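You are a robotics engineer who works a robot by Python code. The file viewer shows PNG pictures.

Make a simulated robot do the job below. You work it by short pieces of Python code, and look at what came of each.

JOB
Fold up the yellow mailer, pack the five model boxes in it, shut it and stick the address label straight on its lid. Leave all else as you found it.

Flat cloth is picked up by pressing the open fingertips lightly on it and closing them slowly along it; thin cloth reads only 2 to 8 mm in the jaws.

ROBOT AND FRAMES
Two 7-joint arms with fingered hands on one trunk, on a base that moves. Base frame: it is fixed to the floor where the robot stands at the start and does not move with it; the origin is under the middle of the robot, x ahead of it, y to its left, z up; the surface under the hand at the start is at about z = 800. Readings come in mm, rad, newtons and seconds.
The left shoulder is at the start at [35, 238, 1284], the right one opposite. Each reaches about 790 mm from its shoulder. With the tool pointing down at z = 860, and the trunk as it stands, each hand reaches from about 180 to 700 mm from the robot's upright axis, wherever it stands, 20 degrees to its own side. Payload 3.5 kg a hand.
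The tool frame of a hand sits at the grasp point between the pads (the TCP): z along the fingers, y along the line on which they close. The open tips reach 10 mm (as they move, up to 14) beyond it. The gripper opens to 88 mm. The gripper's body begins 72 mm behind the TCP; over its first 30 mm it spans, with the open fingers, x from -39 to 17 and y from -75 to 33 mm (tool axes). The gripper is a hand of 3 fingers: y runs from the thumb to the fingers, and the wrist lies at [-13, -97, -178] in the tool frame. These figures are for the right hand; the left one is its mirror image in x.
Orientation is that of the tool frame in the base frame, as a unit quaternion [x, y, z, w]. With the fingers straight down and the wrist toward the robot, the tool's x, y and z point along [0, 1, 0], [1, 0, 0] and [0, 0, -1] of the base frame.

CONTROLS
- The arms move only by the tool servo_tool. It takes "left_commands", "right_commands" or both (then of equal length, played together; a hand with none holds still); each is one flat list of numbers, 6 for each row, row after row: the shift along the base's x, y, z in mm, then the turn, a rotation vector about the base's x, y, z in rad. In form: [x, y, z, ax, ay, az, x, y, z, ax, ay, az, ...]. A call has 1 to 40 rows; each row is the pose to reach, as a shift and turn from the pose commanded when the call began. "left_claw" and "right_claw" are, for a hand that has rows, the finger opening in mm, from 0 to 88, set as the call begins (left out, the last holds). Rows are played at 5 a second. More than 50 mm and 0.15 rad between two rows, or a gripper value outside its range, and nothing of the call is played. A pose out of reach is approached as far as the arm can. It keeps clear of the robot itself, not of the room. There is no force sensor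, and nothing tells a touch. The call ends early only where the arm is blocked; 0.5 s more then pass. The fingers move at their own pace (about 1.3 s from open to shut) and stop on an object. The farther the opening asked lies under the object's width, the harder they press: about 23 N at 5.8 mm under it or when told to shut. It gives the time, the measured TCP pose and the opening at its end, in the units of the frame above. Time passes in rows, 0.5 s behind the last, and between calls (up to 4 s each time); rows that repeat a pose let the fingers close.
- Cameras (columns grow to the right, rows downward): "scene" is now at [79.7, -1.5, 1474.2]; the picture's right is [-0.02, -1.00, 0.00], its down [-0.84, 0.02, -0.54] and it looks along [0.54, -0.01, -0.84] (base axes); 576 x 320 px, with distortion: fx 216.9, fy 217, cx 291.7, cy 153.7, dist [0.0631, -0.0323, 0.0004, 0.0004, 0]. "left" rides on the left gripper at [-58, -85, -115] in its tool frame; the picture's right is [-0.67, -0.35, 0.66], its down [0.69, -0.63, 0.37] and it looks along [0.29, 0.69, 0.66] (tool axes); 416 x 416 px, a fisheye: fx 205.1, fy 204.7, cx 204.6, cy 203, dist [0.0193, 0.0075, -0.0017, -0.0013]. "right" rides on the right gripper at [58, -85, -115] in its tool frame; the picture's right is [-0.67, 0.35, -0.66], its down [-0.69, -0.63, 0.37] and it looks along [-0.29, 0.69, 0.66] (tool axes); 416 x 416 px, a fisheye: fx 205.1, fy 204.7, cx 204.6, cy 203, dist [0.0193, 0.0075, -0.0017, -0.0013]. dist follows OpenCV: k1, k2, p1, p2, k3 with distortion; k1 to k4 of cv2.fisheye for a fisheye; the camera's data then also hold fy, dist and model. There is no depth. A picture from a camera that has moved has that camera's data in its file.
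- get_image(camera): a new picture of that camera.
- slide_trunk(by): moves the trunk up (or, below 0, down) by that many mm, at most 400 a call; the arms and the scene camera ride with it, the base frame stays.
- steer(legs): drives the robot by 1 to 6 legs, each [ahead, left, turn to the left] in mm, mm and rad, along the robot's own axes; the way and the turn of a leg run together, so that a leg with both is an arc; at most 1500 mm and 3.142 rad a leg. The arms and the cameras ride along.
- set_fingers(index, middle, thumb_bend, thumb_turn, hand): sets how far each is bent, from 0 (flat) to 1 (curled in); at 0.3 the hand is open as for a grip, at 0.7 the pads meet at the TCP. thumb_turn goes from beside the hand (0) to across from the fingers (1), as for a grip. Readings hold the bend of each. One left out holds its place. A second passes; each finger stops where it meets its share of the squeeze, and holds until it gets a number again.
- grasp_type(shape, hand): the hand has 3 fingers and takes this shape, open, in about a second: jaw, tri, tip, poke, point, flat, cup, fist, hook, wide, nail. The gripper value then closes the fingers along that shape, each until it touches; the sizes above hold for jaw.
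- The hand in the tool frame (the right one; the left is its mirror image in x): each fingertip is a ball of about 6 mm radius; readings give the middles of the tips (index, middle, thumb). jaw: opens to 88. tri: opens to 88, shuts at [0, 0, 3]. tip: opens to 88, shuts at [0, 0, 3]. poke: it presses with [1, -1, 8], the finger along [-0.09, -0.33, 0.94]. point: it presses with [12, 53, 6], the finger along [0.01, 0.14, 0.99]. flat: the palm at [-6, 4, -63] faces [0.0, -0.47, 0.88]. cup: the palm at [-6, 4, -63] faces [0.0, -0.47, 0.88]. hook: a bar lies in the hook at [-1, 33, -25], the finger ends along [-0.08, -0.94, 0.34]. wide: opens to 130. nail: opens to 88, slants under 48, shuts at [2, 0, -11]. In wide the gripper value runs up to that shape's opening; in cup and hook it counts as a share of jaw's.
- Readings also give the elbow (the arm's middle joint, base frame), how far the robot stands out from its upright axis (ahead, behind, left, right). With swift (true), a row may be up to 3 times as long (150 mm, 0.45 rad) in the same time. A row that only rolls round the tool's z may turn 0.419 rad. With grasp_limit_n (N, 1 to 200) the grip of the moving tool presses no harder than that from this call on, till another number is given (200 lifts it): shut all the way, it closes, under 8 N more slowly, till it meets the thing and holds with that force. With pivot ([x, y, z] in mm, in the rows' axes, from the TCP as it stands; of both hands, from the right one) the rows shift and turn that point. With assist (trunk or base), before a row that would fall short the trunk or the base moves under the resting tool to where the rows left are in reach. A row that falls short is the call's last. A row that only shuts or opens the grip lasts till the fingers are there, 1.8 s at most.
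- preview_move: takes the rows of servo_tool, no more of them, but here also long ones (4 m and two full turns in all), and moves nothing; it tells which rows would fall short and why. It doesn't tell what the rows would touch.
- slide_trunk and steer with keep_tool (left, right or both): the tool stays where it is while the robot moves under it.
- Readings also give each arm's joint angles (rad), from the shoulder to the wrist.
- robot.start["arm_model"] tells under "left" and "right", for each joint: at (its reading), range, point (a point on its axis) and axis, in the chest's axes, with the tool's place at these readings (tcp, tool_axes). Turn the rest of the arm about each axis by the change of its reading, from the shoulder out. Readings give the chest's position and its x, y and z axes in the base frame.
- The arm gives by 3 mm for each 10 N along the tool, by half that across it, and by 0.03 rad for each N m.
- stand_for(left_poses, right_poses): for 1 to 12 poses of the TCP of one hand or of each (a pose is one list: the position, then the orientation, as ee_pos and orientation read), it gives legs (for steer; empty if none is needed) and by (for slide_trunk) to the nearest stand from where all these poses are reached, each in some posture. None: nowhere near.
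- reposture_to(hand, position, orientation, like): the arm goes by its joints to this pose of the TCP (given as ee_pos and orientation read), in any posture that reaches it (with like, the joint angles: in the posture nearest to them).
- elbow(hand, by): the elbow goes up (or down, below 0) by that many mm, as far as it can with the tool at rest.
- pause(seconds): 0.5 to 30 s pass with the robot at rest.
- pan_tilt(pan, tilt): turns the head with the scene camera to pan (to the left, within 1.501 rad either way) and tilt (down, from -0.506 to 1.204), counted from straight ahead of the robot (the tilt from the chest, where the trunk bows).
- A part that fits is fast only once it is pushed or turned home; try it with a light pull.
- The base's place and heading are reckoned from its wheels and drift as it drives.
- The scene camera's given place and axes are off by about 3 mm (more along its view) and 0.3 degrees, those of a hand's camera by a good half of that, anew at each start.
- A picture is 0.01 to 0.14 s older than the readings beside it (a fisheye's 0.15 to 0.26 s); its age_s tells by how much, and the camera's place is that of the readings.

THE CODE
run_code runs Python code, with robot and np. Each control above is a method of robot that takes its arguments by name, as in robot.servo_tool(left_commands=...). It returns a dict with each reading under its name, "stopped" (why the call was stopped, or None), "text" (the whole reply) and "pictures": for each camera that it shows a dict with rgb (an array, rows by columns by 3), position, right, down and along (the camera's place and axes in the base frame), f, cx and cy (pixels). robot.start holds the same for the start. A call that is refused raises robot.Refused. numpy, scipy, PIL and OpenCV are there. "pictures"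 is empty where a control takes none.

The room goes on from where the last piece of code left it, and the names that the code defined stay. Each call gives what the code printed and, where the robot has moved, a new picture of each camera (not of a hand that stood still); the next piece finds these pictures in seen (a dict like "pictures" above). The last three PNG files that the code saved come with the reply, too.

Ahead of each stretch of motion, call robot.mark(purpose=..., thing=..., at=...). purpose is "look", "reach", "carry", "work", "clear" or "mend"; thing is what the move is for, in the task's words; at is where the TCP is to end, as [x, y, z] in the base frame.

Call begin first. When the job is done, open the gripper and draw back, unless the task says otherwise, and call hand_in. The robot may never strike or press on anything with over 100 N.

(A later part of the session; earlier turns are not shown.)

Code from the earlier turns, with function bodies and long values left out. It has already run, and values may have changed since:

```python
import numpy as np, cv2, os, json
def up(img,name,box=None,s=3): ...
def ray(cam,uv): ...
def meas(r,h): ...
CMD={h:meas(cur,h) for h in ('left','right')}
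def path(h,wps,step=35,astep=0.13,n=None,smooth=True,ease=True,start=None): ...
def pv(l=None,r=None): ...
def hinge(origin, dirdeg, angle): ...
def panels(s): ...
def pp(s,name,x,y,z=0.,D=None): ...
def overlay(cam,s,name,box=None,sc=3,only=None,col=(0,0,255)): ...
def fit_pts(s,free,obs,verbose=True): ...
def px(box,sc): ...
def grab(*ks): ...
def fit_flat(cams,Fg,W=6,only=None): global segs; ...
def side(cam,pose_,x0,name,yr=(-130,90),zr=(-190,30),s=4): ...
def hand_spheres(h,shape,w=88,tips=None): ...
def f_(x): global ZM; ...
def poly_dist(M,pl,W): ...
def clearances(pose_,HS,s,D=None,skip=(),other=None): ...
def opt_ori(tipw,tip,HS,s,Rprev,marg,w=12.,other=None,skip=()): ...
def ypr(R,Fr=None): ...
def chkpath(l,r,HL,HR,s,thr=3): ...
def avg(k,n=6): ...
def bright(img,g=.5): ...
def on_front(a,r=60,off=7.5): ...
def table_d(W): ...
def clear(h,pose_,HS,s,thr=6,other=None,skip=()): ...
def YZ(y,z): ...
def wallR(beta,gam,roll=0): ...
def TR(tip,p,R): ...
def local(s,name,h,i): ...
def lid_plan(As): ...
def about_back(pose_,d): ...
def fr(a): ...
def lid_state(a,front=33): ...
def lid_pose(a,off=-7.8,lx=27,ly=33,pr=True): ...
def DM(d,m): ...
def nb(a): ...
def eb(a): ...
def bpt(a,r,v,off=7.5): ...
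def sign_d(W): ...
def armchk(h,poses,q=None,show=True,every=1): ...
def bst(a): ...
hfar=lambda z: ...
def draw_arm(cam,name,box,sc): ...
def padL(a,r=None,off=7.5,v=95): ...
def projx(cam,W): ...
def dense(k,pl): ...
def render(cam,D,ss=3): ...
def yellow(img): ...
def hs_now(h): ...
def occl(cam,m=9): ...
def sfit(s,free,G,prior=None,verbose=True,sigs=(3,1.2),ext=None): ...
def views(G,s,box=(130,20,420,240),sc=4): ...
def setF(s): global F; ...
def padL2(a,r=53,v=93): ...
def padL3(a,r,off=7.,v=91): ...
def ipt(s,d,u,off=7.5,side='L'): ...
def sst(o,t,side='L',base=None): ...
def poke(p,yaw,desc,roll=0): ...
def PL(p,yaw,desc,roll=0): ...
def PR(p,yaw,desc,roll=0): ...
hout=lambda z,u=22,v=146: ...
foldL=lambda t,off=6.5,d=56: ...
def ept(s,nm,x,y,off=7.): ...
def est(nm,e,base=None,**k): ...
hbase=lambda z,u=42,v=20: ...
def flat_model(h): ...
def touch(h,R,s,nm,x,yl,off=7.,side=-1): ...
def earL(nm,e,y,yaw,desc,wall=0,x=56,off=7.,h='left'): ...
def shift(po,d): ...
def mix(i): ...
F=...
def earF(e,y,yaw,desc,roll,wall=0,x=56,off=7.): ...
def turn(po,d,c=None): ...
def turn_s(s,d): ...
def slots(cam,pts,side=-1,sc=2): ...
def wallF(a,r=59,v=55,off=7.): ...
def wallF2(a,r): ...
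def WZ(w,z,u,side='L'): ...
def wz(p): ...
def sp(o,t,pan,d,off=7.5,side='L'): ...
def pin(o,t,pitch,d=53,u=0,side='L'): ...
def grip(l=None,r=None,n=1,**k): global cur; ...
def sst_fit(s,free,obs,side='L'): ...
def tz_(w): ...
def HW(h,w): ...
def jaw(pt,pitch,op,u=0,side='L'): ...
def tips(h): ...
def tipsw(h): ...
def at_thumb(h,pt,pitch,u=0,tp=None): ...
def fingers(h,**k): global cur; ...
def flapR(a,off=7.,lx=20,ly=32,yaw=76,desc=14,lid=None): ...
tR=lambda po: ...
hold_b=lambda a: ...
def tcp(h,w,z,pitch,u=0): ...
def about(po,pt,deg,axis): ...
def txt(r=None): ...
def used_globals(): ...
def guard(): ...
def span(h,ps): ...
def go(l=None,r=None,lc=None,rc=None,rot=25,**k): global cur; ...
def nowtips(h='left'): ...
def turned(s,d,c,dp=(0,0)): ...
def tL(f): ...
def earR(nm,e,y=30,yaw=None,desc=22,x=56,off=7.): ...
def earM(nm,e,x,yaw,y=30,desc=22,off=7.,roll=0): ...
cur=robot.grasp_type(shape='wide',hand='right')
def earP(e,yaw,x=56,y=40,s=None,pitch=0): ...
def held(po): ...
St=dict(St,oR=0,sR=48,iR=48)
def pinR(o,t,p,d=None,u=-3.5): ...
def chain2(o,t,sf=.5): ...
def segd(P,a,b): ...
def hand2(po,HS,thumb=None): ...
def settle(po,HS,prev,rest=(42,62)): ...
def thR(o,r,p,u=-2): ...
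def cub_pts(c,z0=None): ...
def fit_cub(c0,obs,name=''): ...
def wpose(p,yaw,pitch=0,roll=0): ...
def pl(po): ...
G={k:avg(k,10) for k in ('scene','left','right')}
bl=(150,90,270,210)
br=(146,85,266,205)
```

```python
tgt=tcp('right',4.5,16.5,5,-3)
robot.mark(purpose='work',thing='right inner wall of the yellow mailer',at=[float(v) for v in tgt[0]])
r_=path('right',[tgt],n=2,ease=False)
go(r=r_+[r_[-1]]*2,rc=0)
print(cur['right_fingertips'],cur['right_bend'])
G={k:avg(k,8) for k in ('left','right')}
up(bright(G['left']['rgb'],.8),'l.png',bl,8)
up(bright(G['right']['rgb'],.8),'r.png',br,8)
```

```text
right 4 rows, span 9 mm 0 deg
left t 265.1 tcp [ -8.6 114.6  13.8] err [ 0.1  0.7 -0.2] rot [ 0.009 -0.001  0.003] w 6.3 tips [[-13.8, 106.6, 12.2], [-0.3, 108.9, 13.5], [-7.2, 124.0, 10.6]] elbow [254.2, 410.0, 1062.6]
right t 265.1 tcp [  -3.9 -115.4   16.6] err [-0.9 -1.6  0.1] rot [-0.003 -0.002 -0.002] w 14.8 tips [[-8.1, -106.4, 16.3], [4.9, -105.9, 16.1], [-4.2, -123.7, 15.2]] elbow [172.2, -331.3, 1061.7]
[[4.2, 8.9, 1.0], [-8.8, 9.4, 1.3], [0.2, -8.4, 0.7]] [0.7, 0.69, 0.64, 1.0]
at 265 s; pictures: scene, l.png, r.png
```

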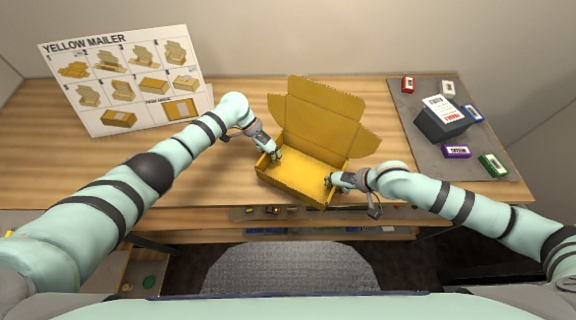

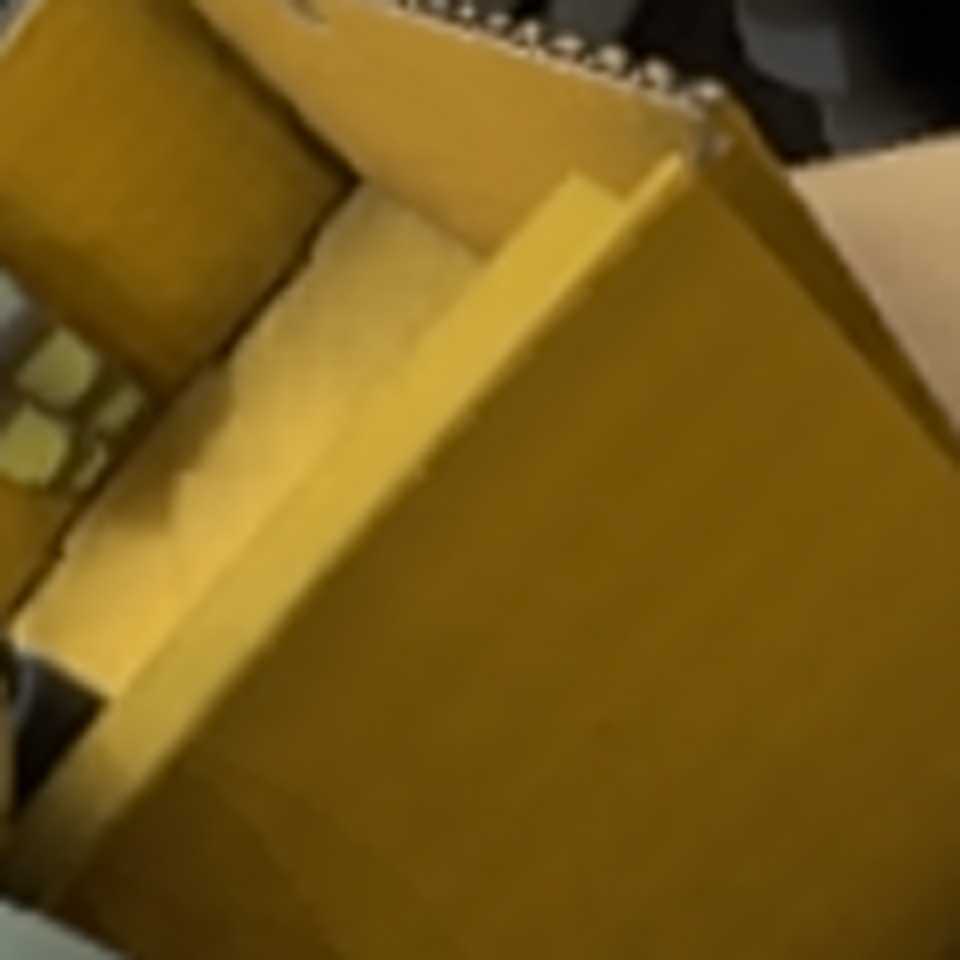

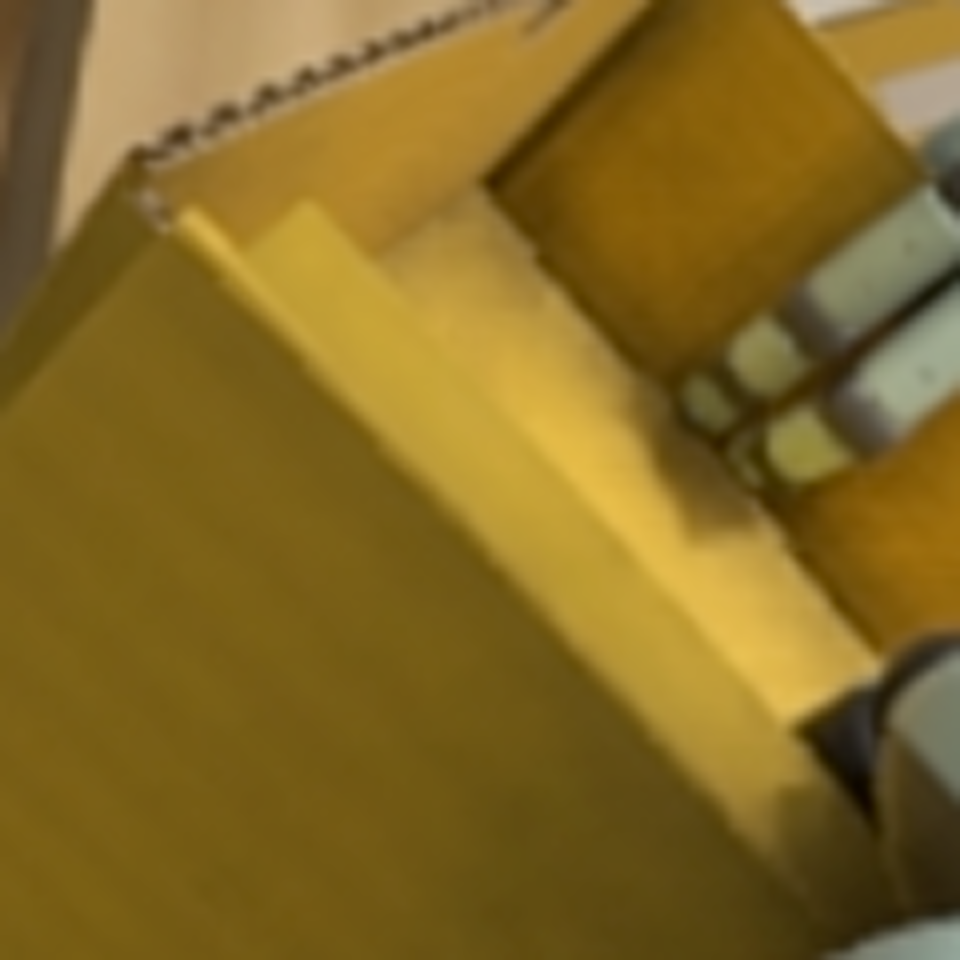

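```python
robot.mark(purpose='work',thing='right inner wall of the yellow mailer',at=[float(v) for v in CMD['right'][0]])
grip(r=36)
print(cur['right_fingertips'],cur['right_bend']); txt()
G={k:avg(k,8) for k in ('scene','left','right')}
up(bright(G['left']['rgb'],.8),'l.png',(90,70,230,210),7)
up(bright(G['right']['rgb'],.8),'r.png',br,8)
up(bright(G['scene']['rgb'],.8),'s.png',(245,110,375,220),8)
```

```text
left t 266.8 tcp [ -7.2 112.9  13.2] err [ 1.5 -1.  -0.8] rot [0.007 0.001 0.003] w 6.3 tips [[-12.4, 104.8, 11.7], [0.9, 105.5, 13.1], [-6.5, 122.1, 9.7]] elbow [251.4, 408.4, 1062.8]
right t 266.8 tcp [  -4.3 -112.8   17. ] err [-1.3  1.   0.5] rot [0.001 0.001 0.   ] w 37.7 tips [[-8.9, -87.5, 14.7], [4.6, -86.5, 15.5], [-4.8, -137.8, 12.5]] elbow [173.0, -334.5, 1060.3]
[[4.6, 25.0, 4.5], [-8.9, 26.1, 3.8], [0.5, -25.3, 2.3]] [0.52, 0.52, 0.53, 1.0]
at 267 s; pictures: scene, right, l.png, r.png, s.png
```

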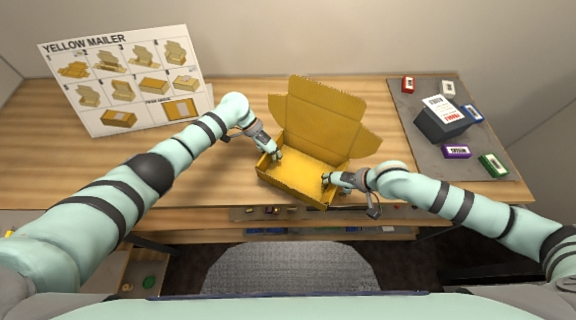

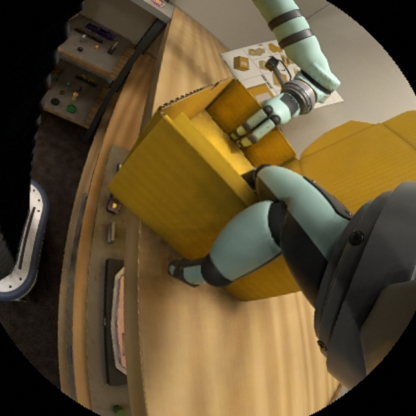

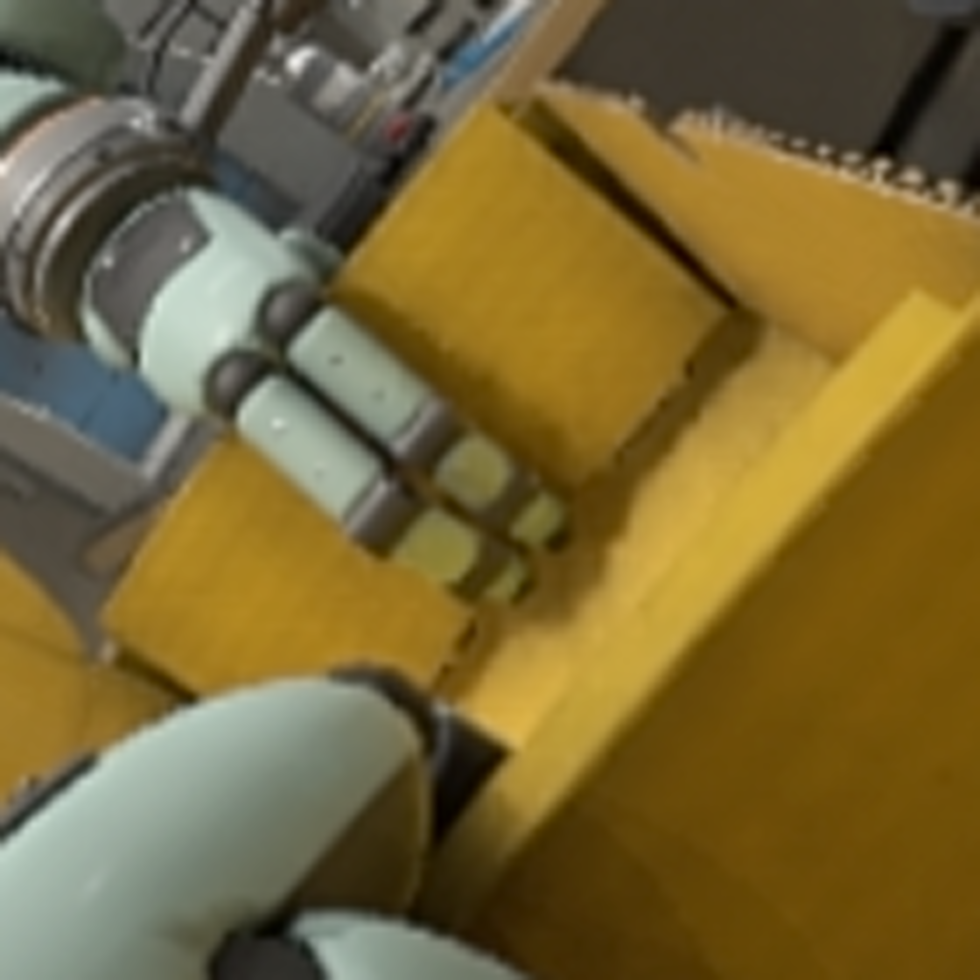

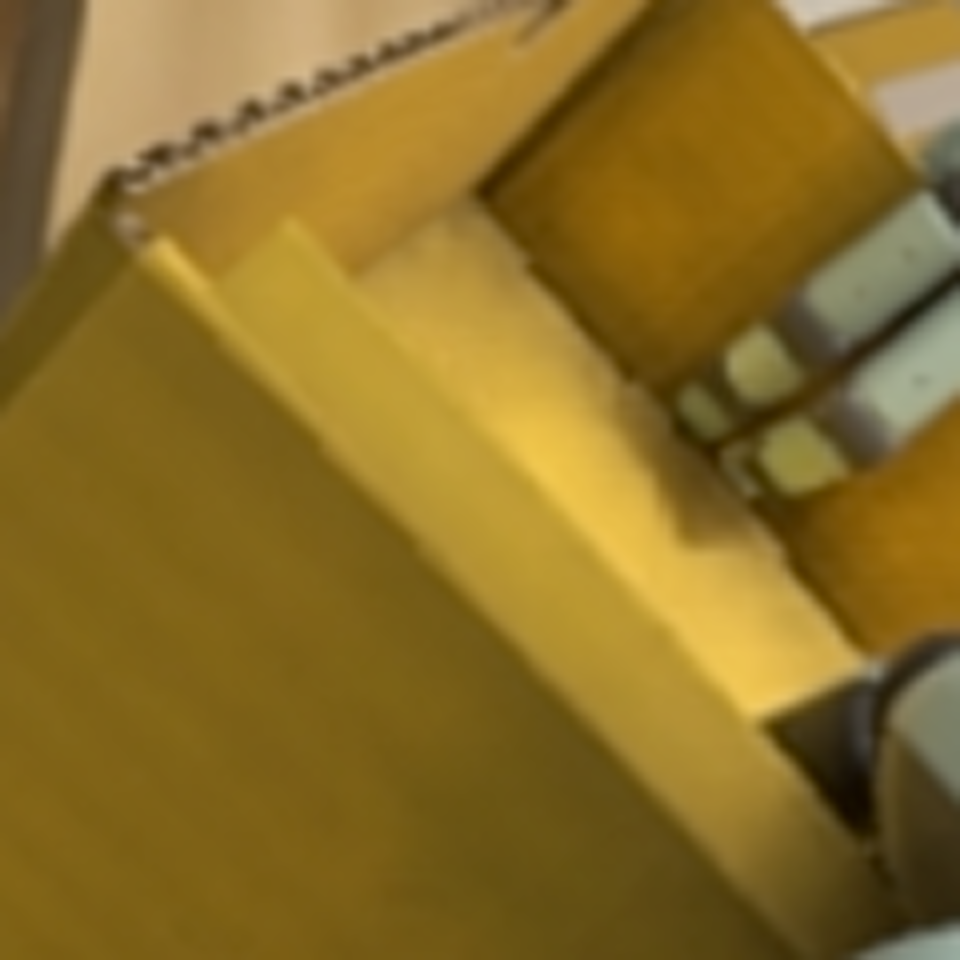

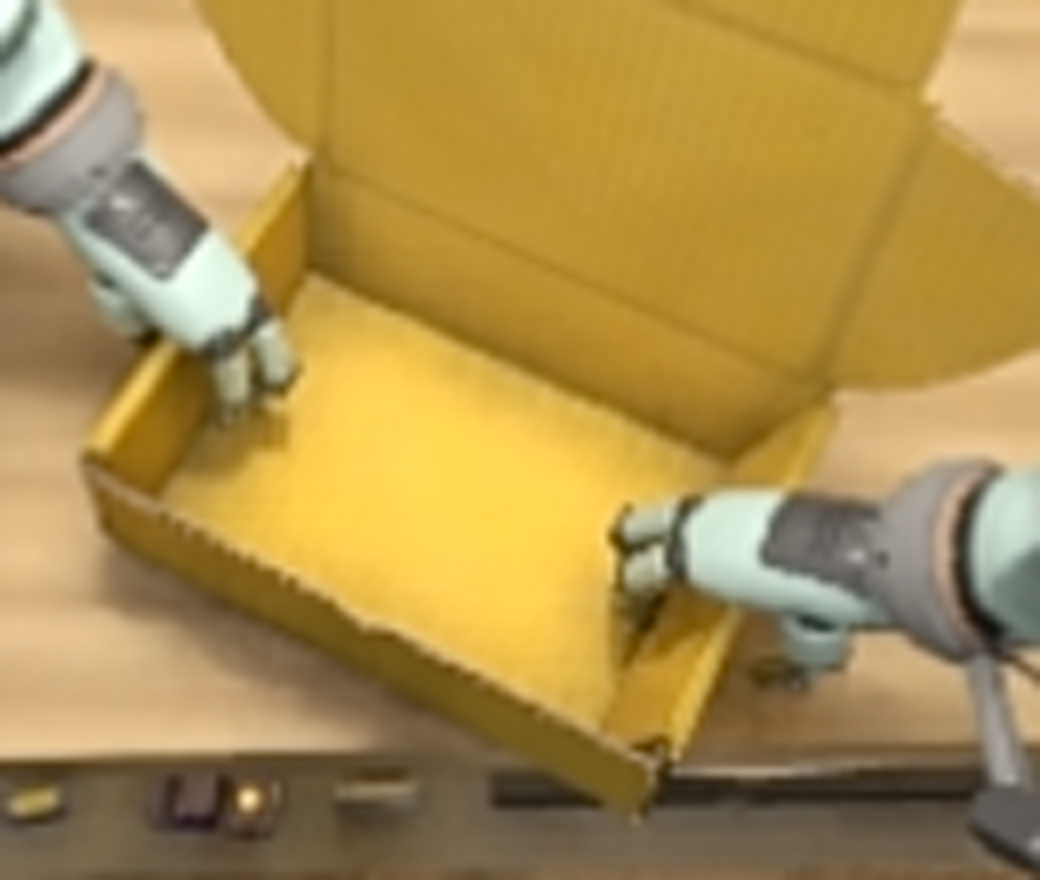

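```python
tgt=tcp('right',-2.5,18.5,3,-3)
robot.mark(purpose='work',thing='right inner wall of the yellow mailer',at=[float(v) for v in tgt[0]])
r_=path('right',[tgt],n=3,ease=False)
go(r=r_+[r_[-1]]*4,rc=0)
print(cur['right_fingertips'],cur['right_bend'],cur['left_fingertips'])
G={k:avg(k,8) for k in ('scene','left','right')}
up(bright(G['left']['rgb'],.8),'l.png',(90,70,230,210),7)
up(bright(G['right']['rgb'],.8),'r.png',br,8)
```

```text
right 7 rows, span 7 mm 2 deg
left t 268.8 tcp [ -7.1 112.8  13.2] err [ 1.5 -1.1 -0.8] rot [0.007 0.001 0.003] w 6.3 tips [[-12.4, 104.7, 11.7], [1.0, 105.4, 13.1], [-6.4, 122.0, 9.7]] elbow [251.4, 408.4, 1062.8]
right t 268.8 tcp [  -3.9 -120.5   17.9] err [-0.9  0.3 -0.6] rot [ 0.005  0.001 -0.004] w 16.9 tips [[-8.4, -96.2, 15.4], [5.6, -95.3, 16.8], [-3.8, -126.3, 14.1]] elbow [175.7, -335.8, 1063.8]
[[4.6, 24.1, 3.9], [-9.4, 25.1, 2.5], [-0.1, -6.1, 3.5]] [0.53, 0.53, 0.74, 1.0] [[-5.0, 8.1, 2.2], [8.3, 7.1, 0.7], [0.4, -9.5, 2.7]]
at 269 s; pictures: scene, right, l.png, r.png
```

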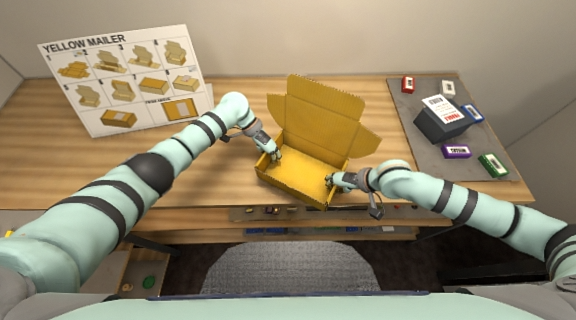

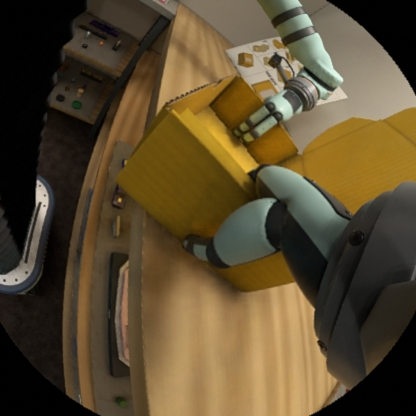

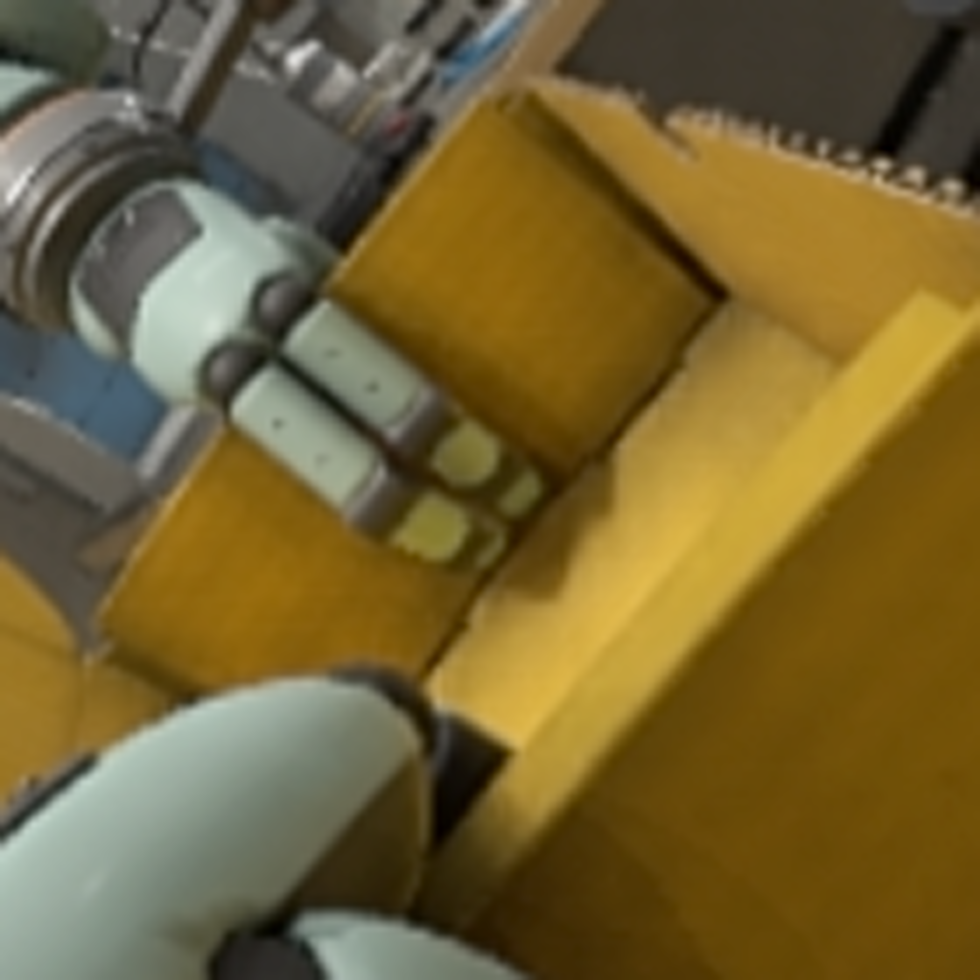

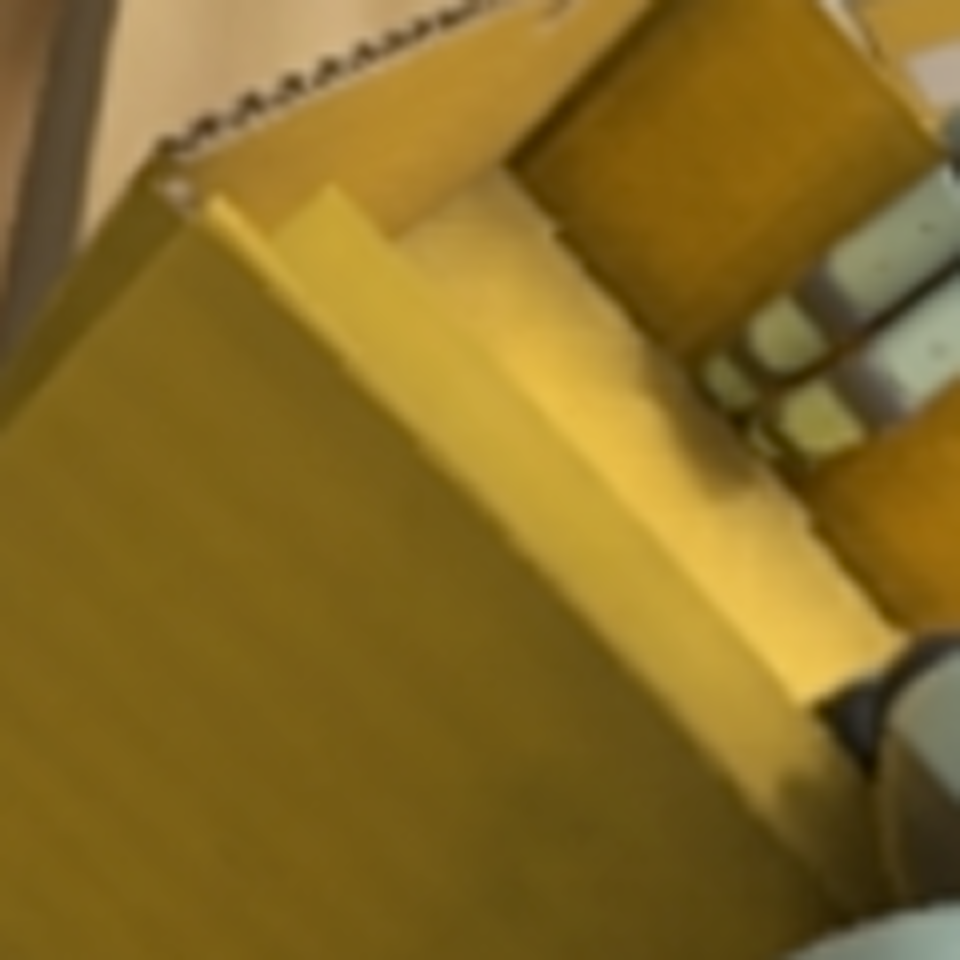

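```python
grip(r=0)
print(cur['right_fingertips'],cur['right_bend'],cur['left_fingertips'])
G={k:avg(k,8) for k in ('left','right')}
up(bright(G['left']['rgb'],.8),'l.png',(90,70,230,210),7)
up(bright(G['right']['rgb'],.8),'r.png',br,8)
```

```text
left t 269.6 tcp [ -7.6 114.9  13.5] err [ 1.1  1.  -0.5] rot [ 0.009 -0.001  0.003] w 6.3 tips [[-12.8, 106.8, 11.9], [0.5, 107.5, 13.4], [-6.9, 124.1, 10.1]] elbow [254.5, 407.9, 1061.5]
right t 269.6 tcp [  -4.8 -122.    18.4] err [-1.8 -1.2 -0.1] rot [ 0.001  0.002 -0.004] w 13.9 tips [[-9.5, -106.3, 17.3], [4.3, -106.4, 17.5], [-4.5, -122.5, 17.5]] elbow [175.7, -335.8, 1063.8]
[[4.7, 15.6, 1.9], [-9.1, 15.6, 1.7], [-0.3, -0.5, 0.9]] [0.63, 0.62, 0.73, 1.0] [[-5.0, 8.1, 2.2], [8.3, 7.1, 0.7], [0.4, -9.5, 2.7]]
at 270 s; pictures: scene, l.png, r.png
```

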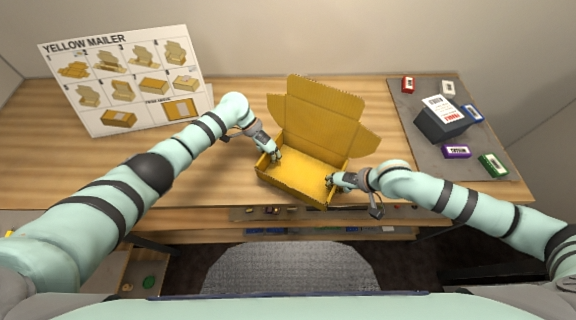

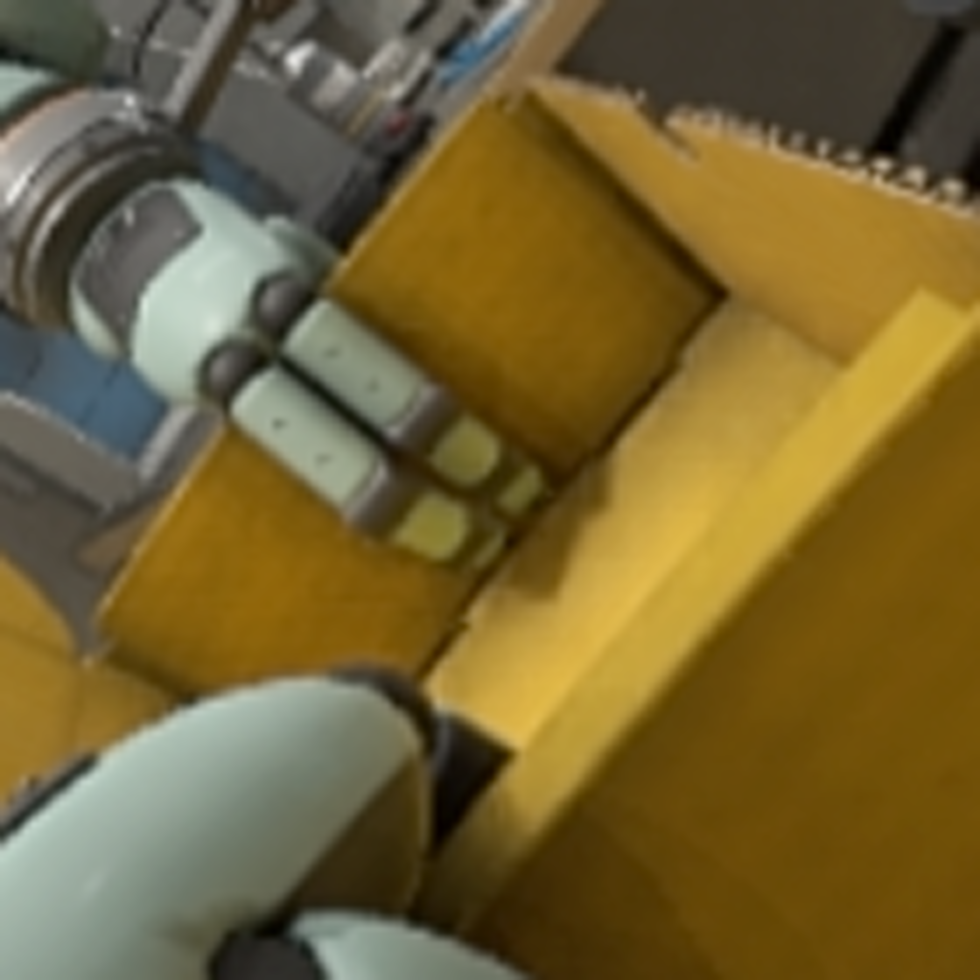

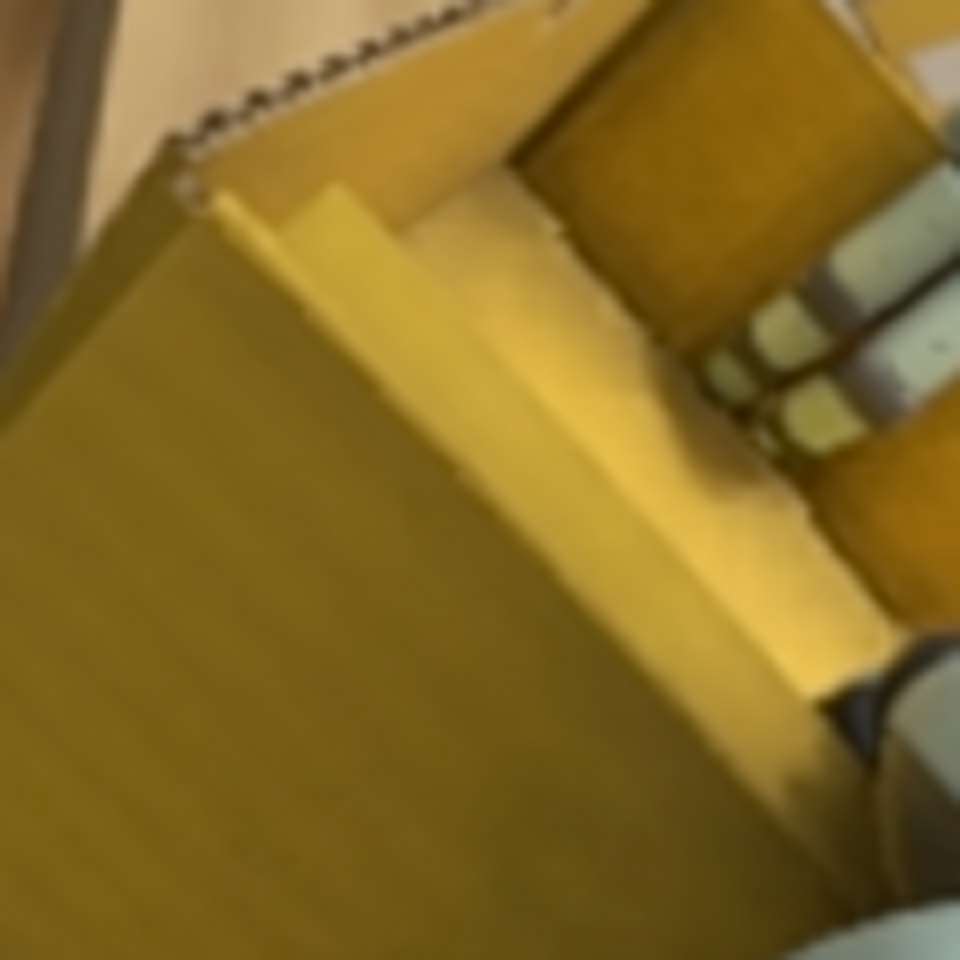

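```python
tgt=tcp('right',-3.5,6.5,1,-3)
robot.mark(purpose='work',thing='right inner wall of the yellow mailer',at=[float(v) for v in tgt[0]])
r_=path('right',[tgt],n=4,ease=False)
go(r=r_+[r_[-1]]*1)
print(cur['right_fingertips'],cur['right_bend'],cur['left_fingertips'])
G={k:avg(k,8) for k in ('left','right')}
up(bright(G['left']['rgb'],.8),'l.png',(90,70,230,210),7)
up(bright(G['right']['rgb'],.8),'r.png',br,8)
```

```text
right 5 rows, span 12 mm 2 deg
left t 270.7 tcp [ -8.1 114.9  13.6] err [ 0.5  1.  -0.4] rot [ 0.009 -0.001  0.003] w 6.3 tips [[-13.4, 106.9, 12.0], [0.5, 109.2, 12.8], [-7.5, 124.2, 10.2]] elbow [254.6, 408.1, 1065.1]
right t 270.7 tcp [  -4.2 -120.9   14.6] err [-1.2  0.9  8.1] rot [ 0.007 -0.001  0.   ] w 13.7 tips [[-8.2, -105.6, 13.1], [5.2, -105.1, 13.9], [-3.9, -121.4, 13.7]] elbow [180.5, -330.7, 1062.2]
[[4.0, 15.3, 1.9], [-9.4, 15.8, 1.1], [-0.3, -0.5, 0.9]] [0.63, 0.62, 0.73, 1.0] [[-5.0, 8.1, 2.2], [8.8, 5.4, 1.2], [0.4, -9.5, 2.7]]
at 271 s; pictures: scene, right, l.png, r.png
```

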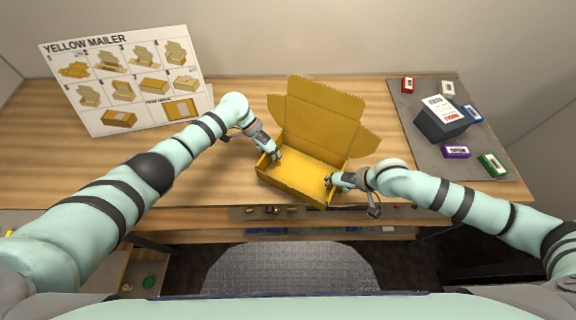

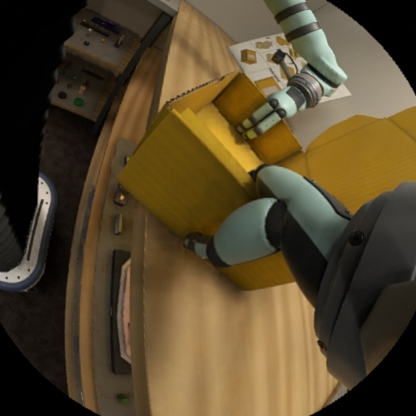

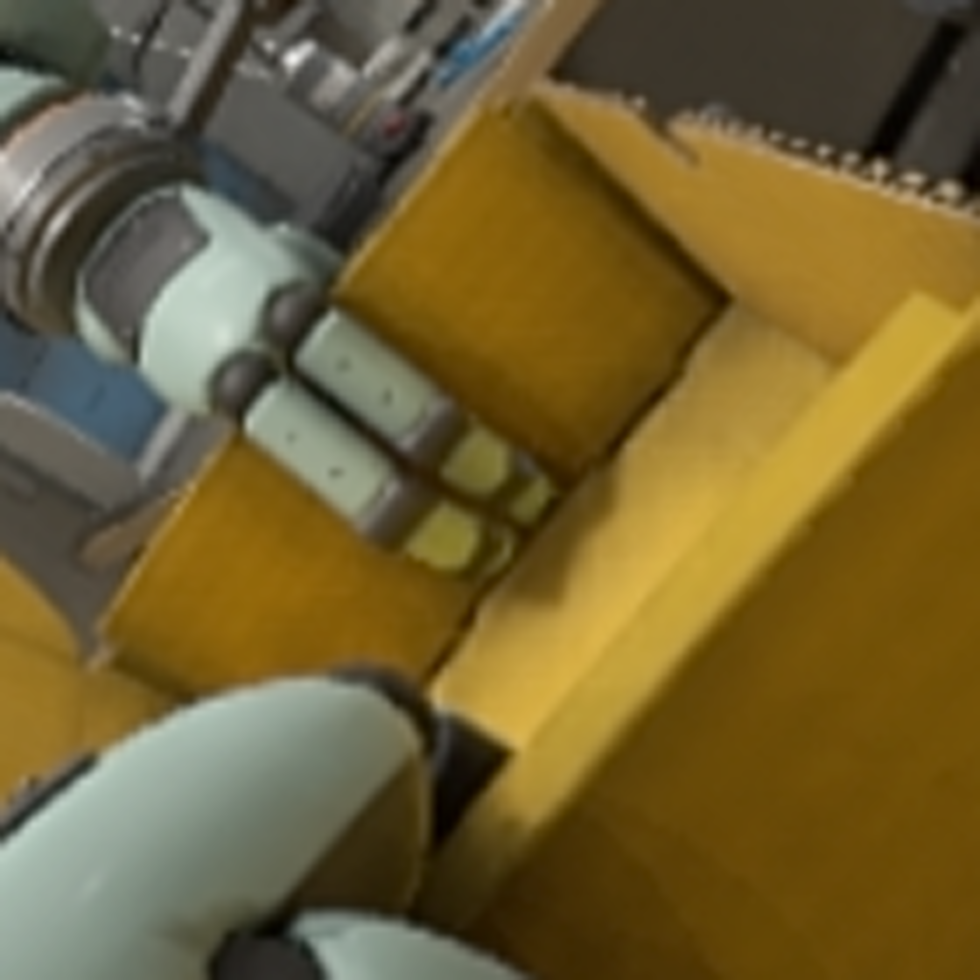

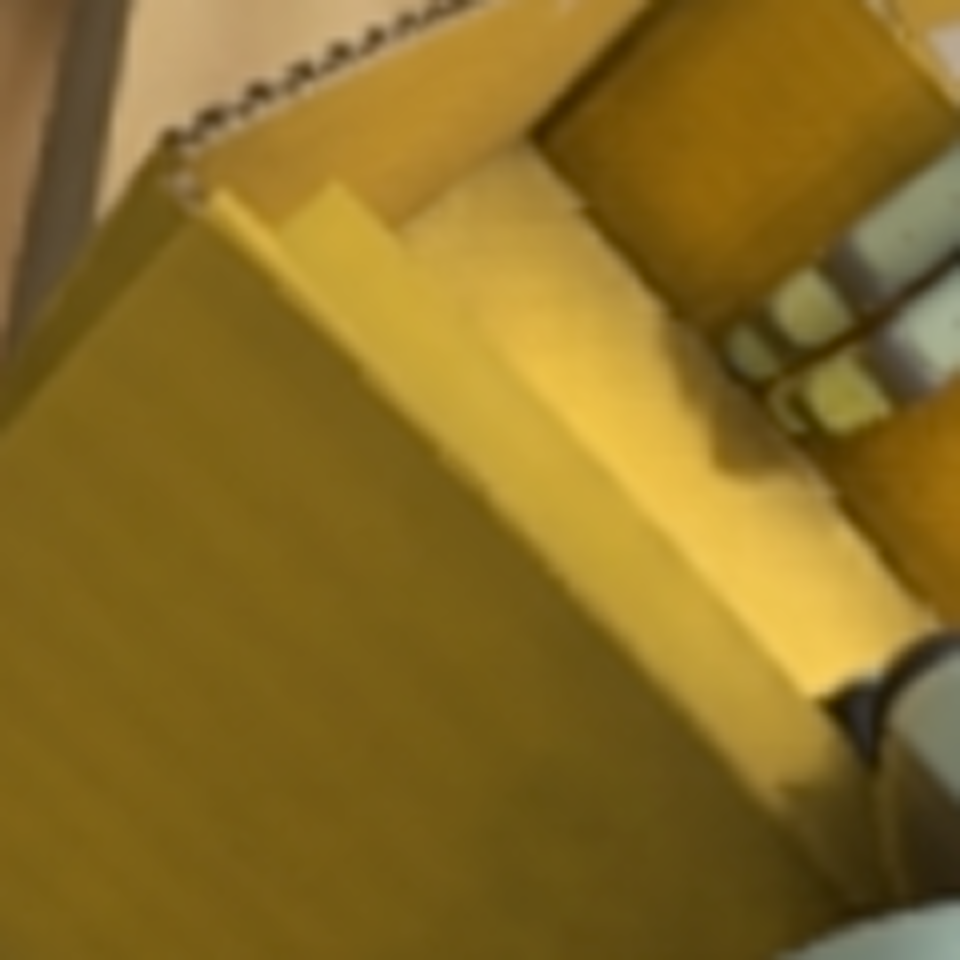

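```python
def toolpt(h,uv,xt):
    c=G[h]; p,R=meas(cur,h); o=R.T@(c['position']-p); r=R.T@ray(c,uv); t=(xt-o[0])/r[0]; return o+t*r
def palm(q): return -0.47*(q[1]-4)+0.88*(q[2]+63)
fr=px(br,8); fl=px(bl,8)
for nm,oc,ic in (('first press',(205,190),(330,185)),('relieved',(182,210),(305,200)),('open',(153,240),(290,220)),('now',(220,192),(335,183))):
    a=toolpt('right',fr(*oc),77.5-4); b=toolpt('right',fr(*ic),74-4); print(nm,'outer',a.round(1),round(palm(a),1),'inner',b.round(1),round(palm(b),1))
a=toolpt('left',fl(675,155),-(77.5-8)); b=toolpt('left',fl(575,175),-(74-8)); print('left outer',a.round(1),round(palm(a),1),'inner',b.round(1),round(palm(b),1))
up(bright(G['right']['rgb'],.6),'r.png',(215,130,315,230),9)
up(bright(G['left']['rgb'],.6),'l.png',(100,130,200,230),9)
```

```text
first press outer [ 73.5   8.9 -57. ] 3.0 inner [ 70.   27.4 -53.7] -2.8
relieved outer [ 73.5   7.4 -55.5] 5.0 inner [ 70.   22.9 -53.8] -0.7
open outer [ 73.5   6.6 -52.8] 7.8 inner [ 70.   24.6 -50.6] 1.2
now outer [ 73.5  13.6 -54.7] 2.8 inner [ 70.   28.7 -53.3] -3.1
left outer [-69.5 -10.9 -69.6] 1.2 inner [-66.   -2.6 -68.2] -1.5
at 271 s; pictures: r.png, l.png
```

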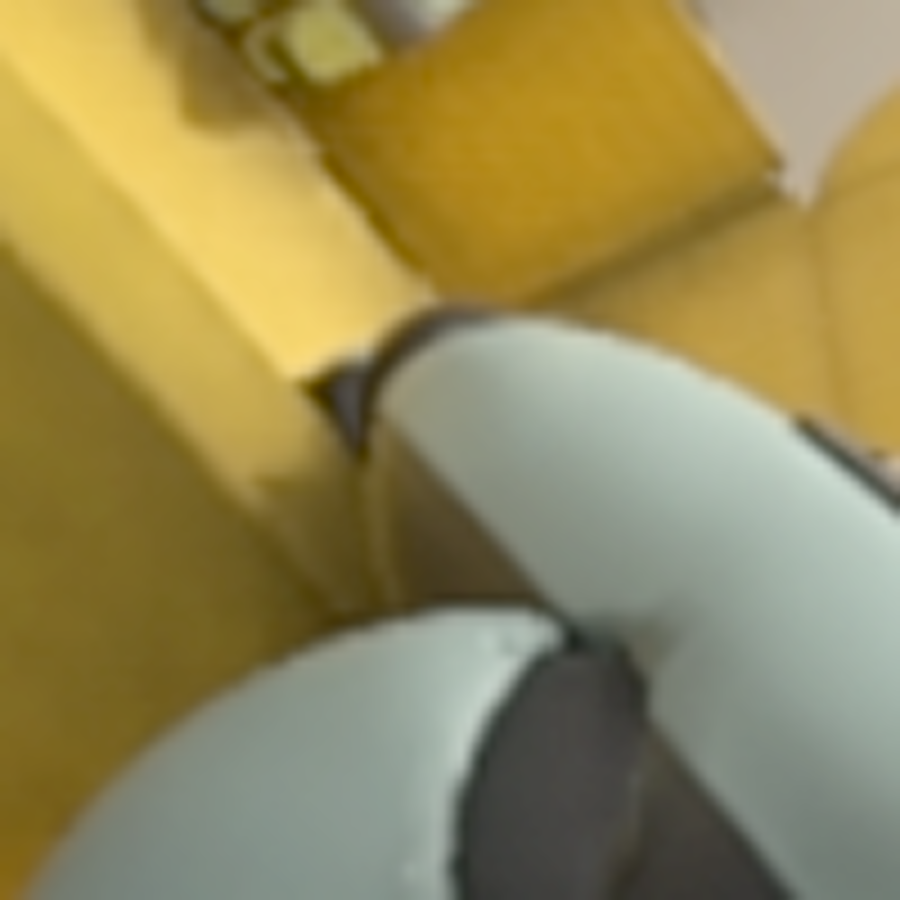

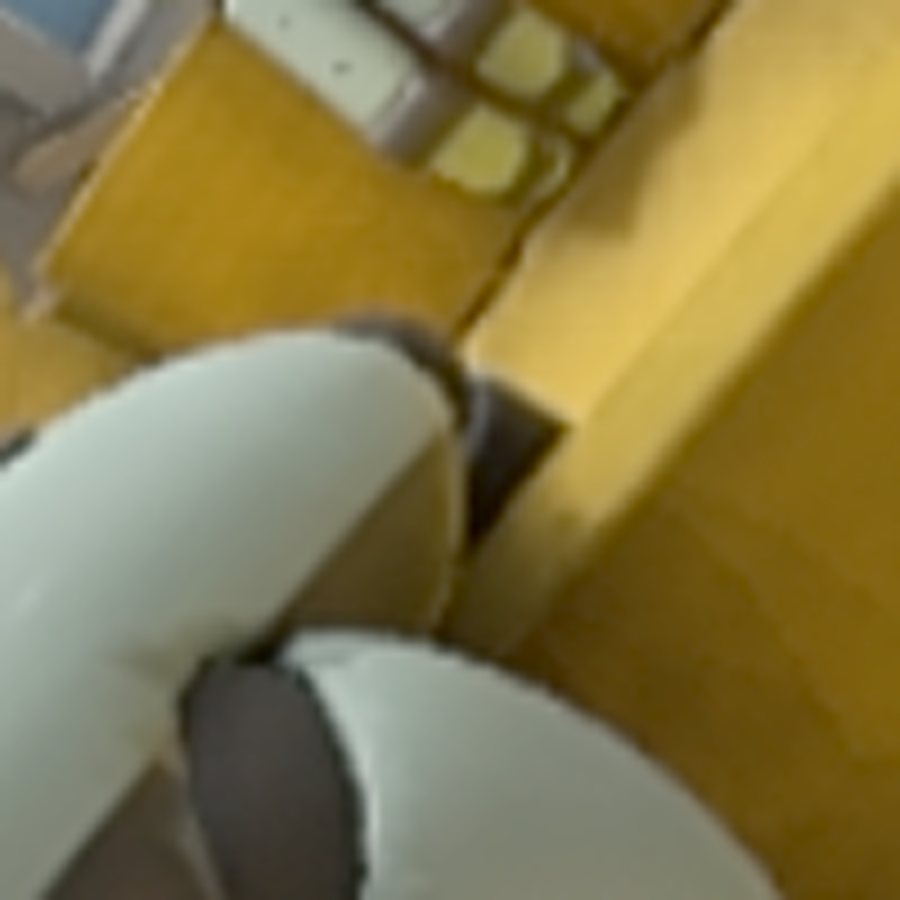

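```python
G={k:avg(k,16) for k in ('left','right')}
bl2=(145,72,215,142); br2=(195,62,265,132)
up(bright(G['left']['rgb'],.7),'l.png',bl2,14)
up(bright(G['right']['rgb'],.7),'r.png',br2,14)
```

```text
at 271 s; pictures: l.png, r.png
```

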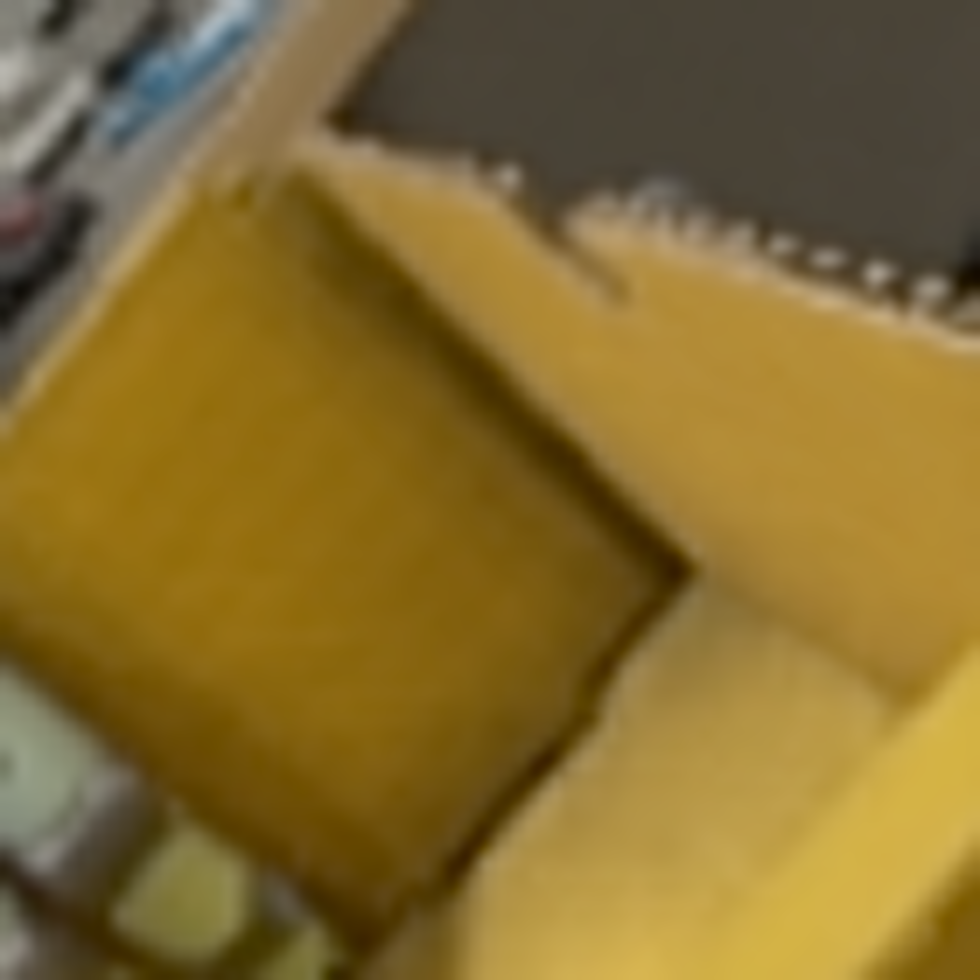

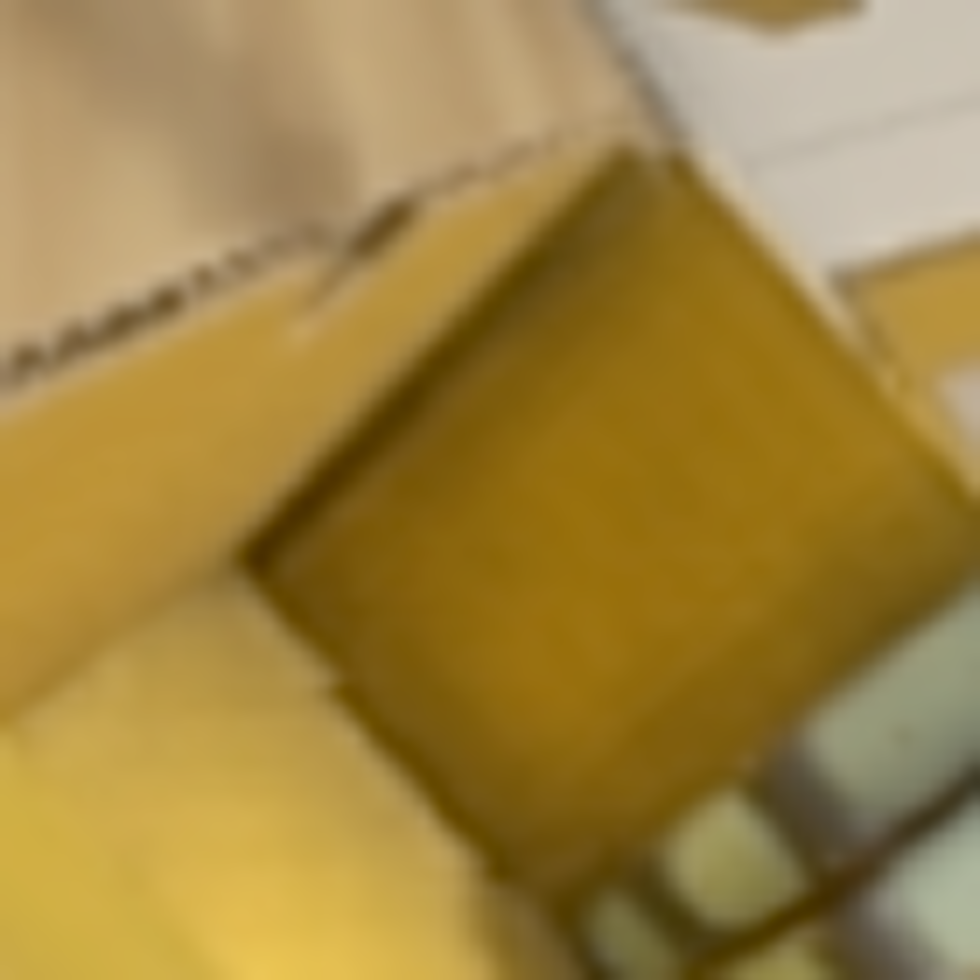

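```python
def offpin(pitch,z,v=-114.2,u=-3,y=7.5):
    R=F.ori(90,pitch,0); return (F.w([u,v,z])-R@np.array([0,y,0]),R)
w1=offpin(0,13); w2=offpin(-7,12.5); w3=offpin(-7,1.5)
print([F.l(w[0]).round(1) for w in (w1,w2,w3)])
r_=[w1]+path('right',[w2],n=3,ease=False,start=w1)+path('right',[w3],n=3,ease=False,start=w2)
pv(r=r_)
robot.mark(purpose='work',thing='right inner wall of the yellow mailer',at=[float(v) for v in w3[0]])
go(r=r_)
print(cur['right_fingertips'],cur['right_bend'],cur['left_fingertips'])
G={k:avg(k,10) for k in ('left','right')}
up(bright(G['left']['rgb'],.8),'l.png',(90,70,230,210),7)
up(bright(G['right']['rgb'],.8),'r.png',br,8)
```

```text
[array([  -3. , -121.7,   13. ]), array([  -3. , -121.6,   13.4]), array([  -3. , -121.6,    2.4])]
preview: every row is in reach
right fingertips at the last pose, as now bent (base frame): [[358.0, 17.0, 799.0], [370.0, 12.0, 800.0], [355.0, 1.0, 802.0]]
right 7 rows, span 7 mm 8 deg
left t 272.4 tcp [ -7.7 114.6  13. ] err [ 1.   0.7 -1. ] rot [ 0.01  -0.002  0.003] w 6.7 tips [[-12.9, 106.5, 11.4], [1.0, 108.9, 12.2], [-7.0, 123.9, 9.6]] elbow [254.6, 408.1, 1065.1]
right t 272.4 tcp [  -4.2 -120.5   12.2] err [-1.2  1.2  9.8] rot [ 0.014 -0.004 -0.004] w 13.9 tips [[-8.0, -106.2, 9.1], [5.0, -105.7, 9.6], [-3.8, -122.4, 11.1]] elbow [199.9, -317.6, 1062.8]
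[[3.9, 14.5, 1.5], [-9.1, 15.0, 1.0], [-0.4, -1.8, 1.3]] [0.65, 0.63, 0.73, 1.0] [[-5.0, 8.1, 2.2], [8.8, 5.4, 1.2], [0.4, -9.5, 2.7]]
at 272 s; pictures: scene, right, l.png, r.png
```

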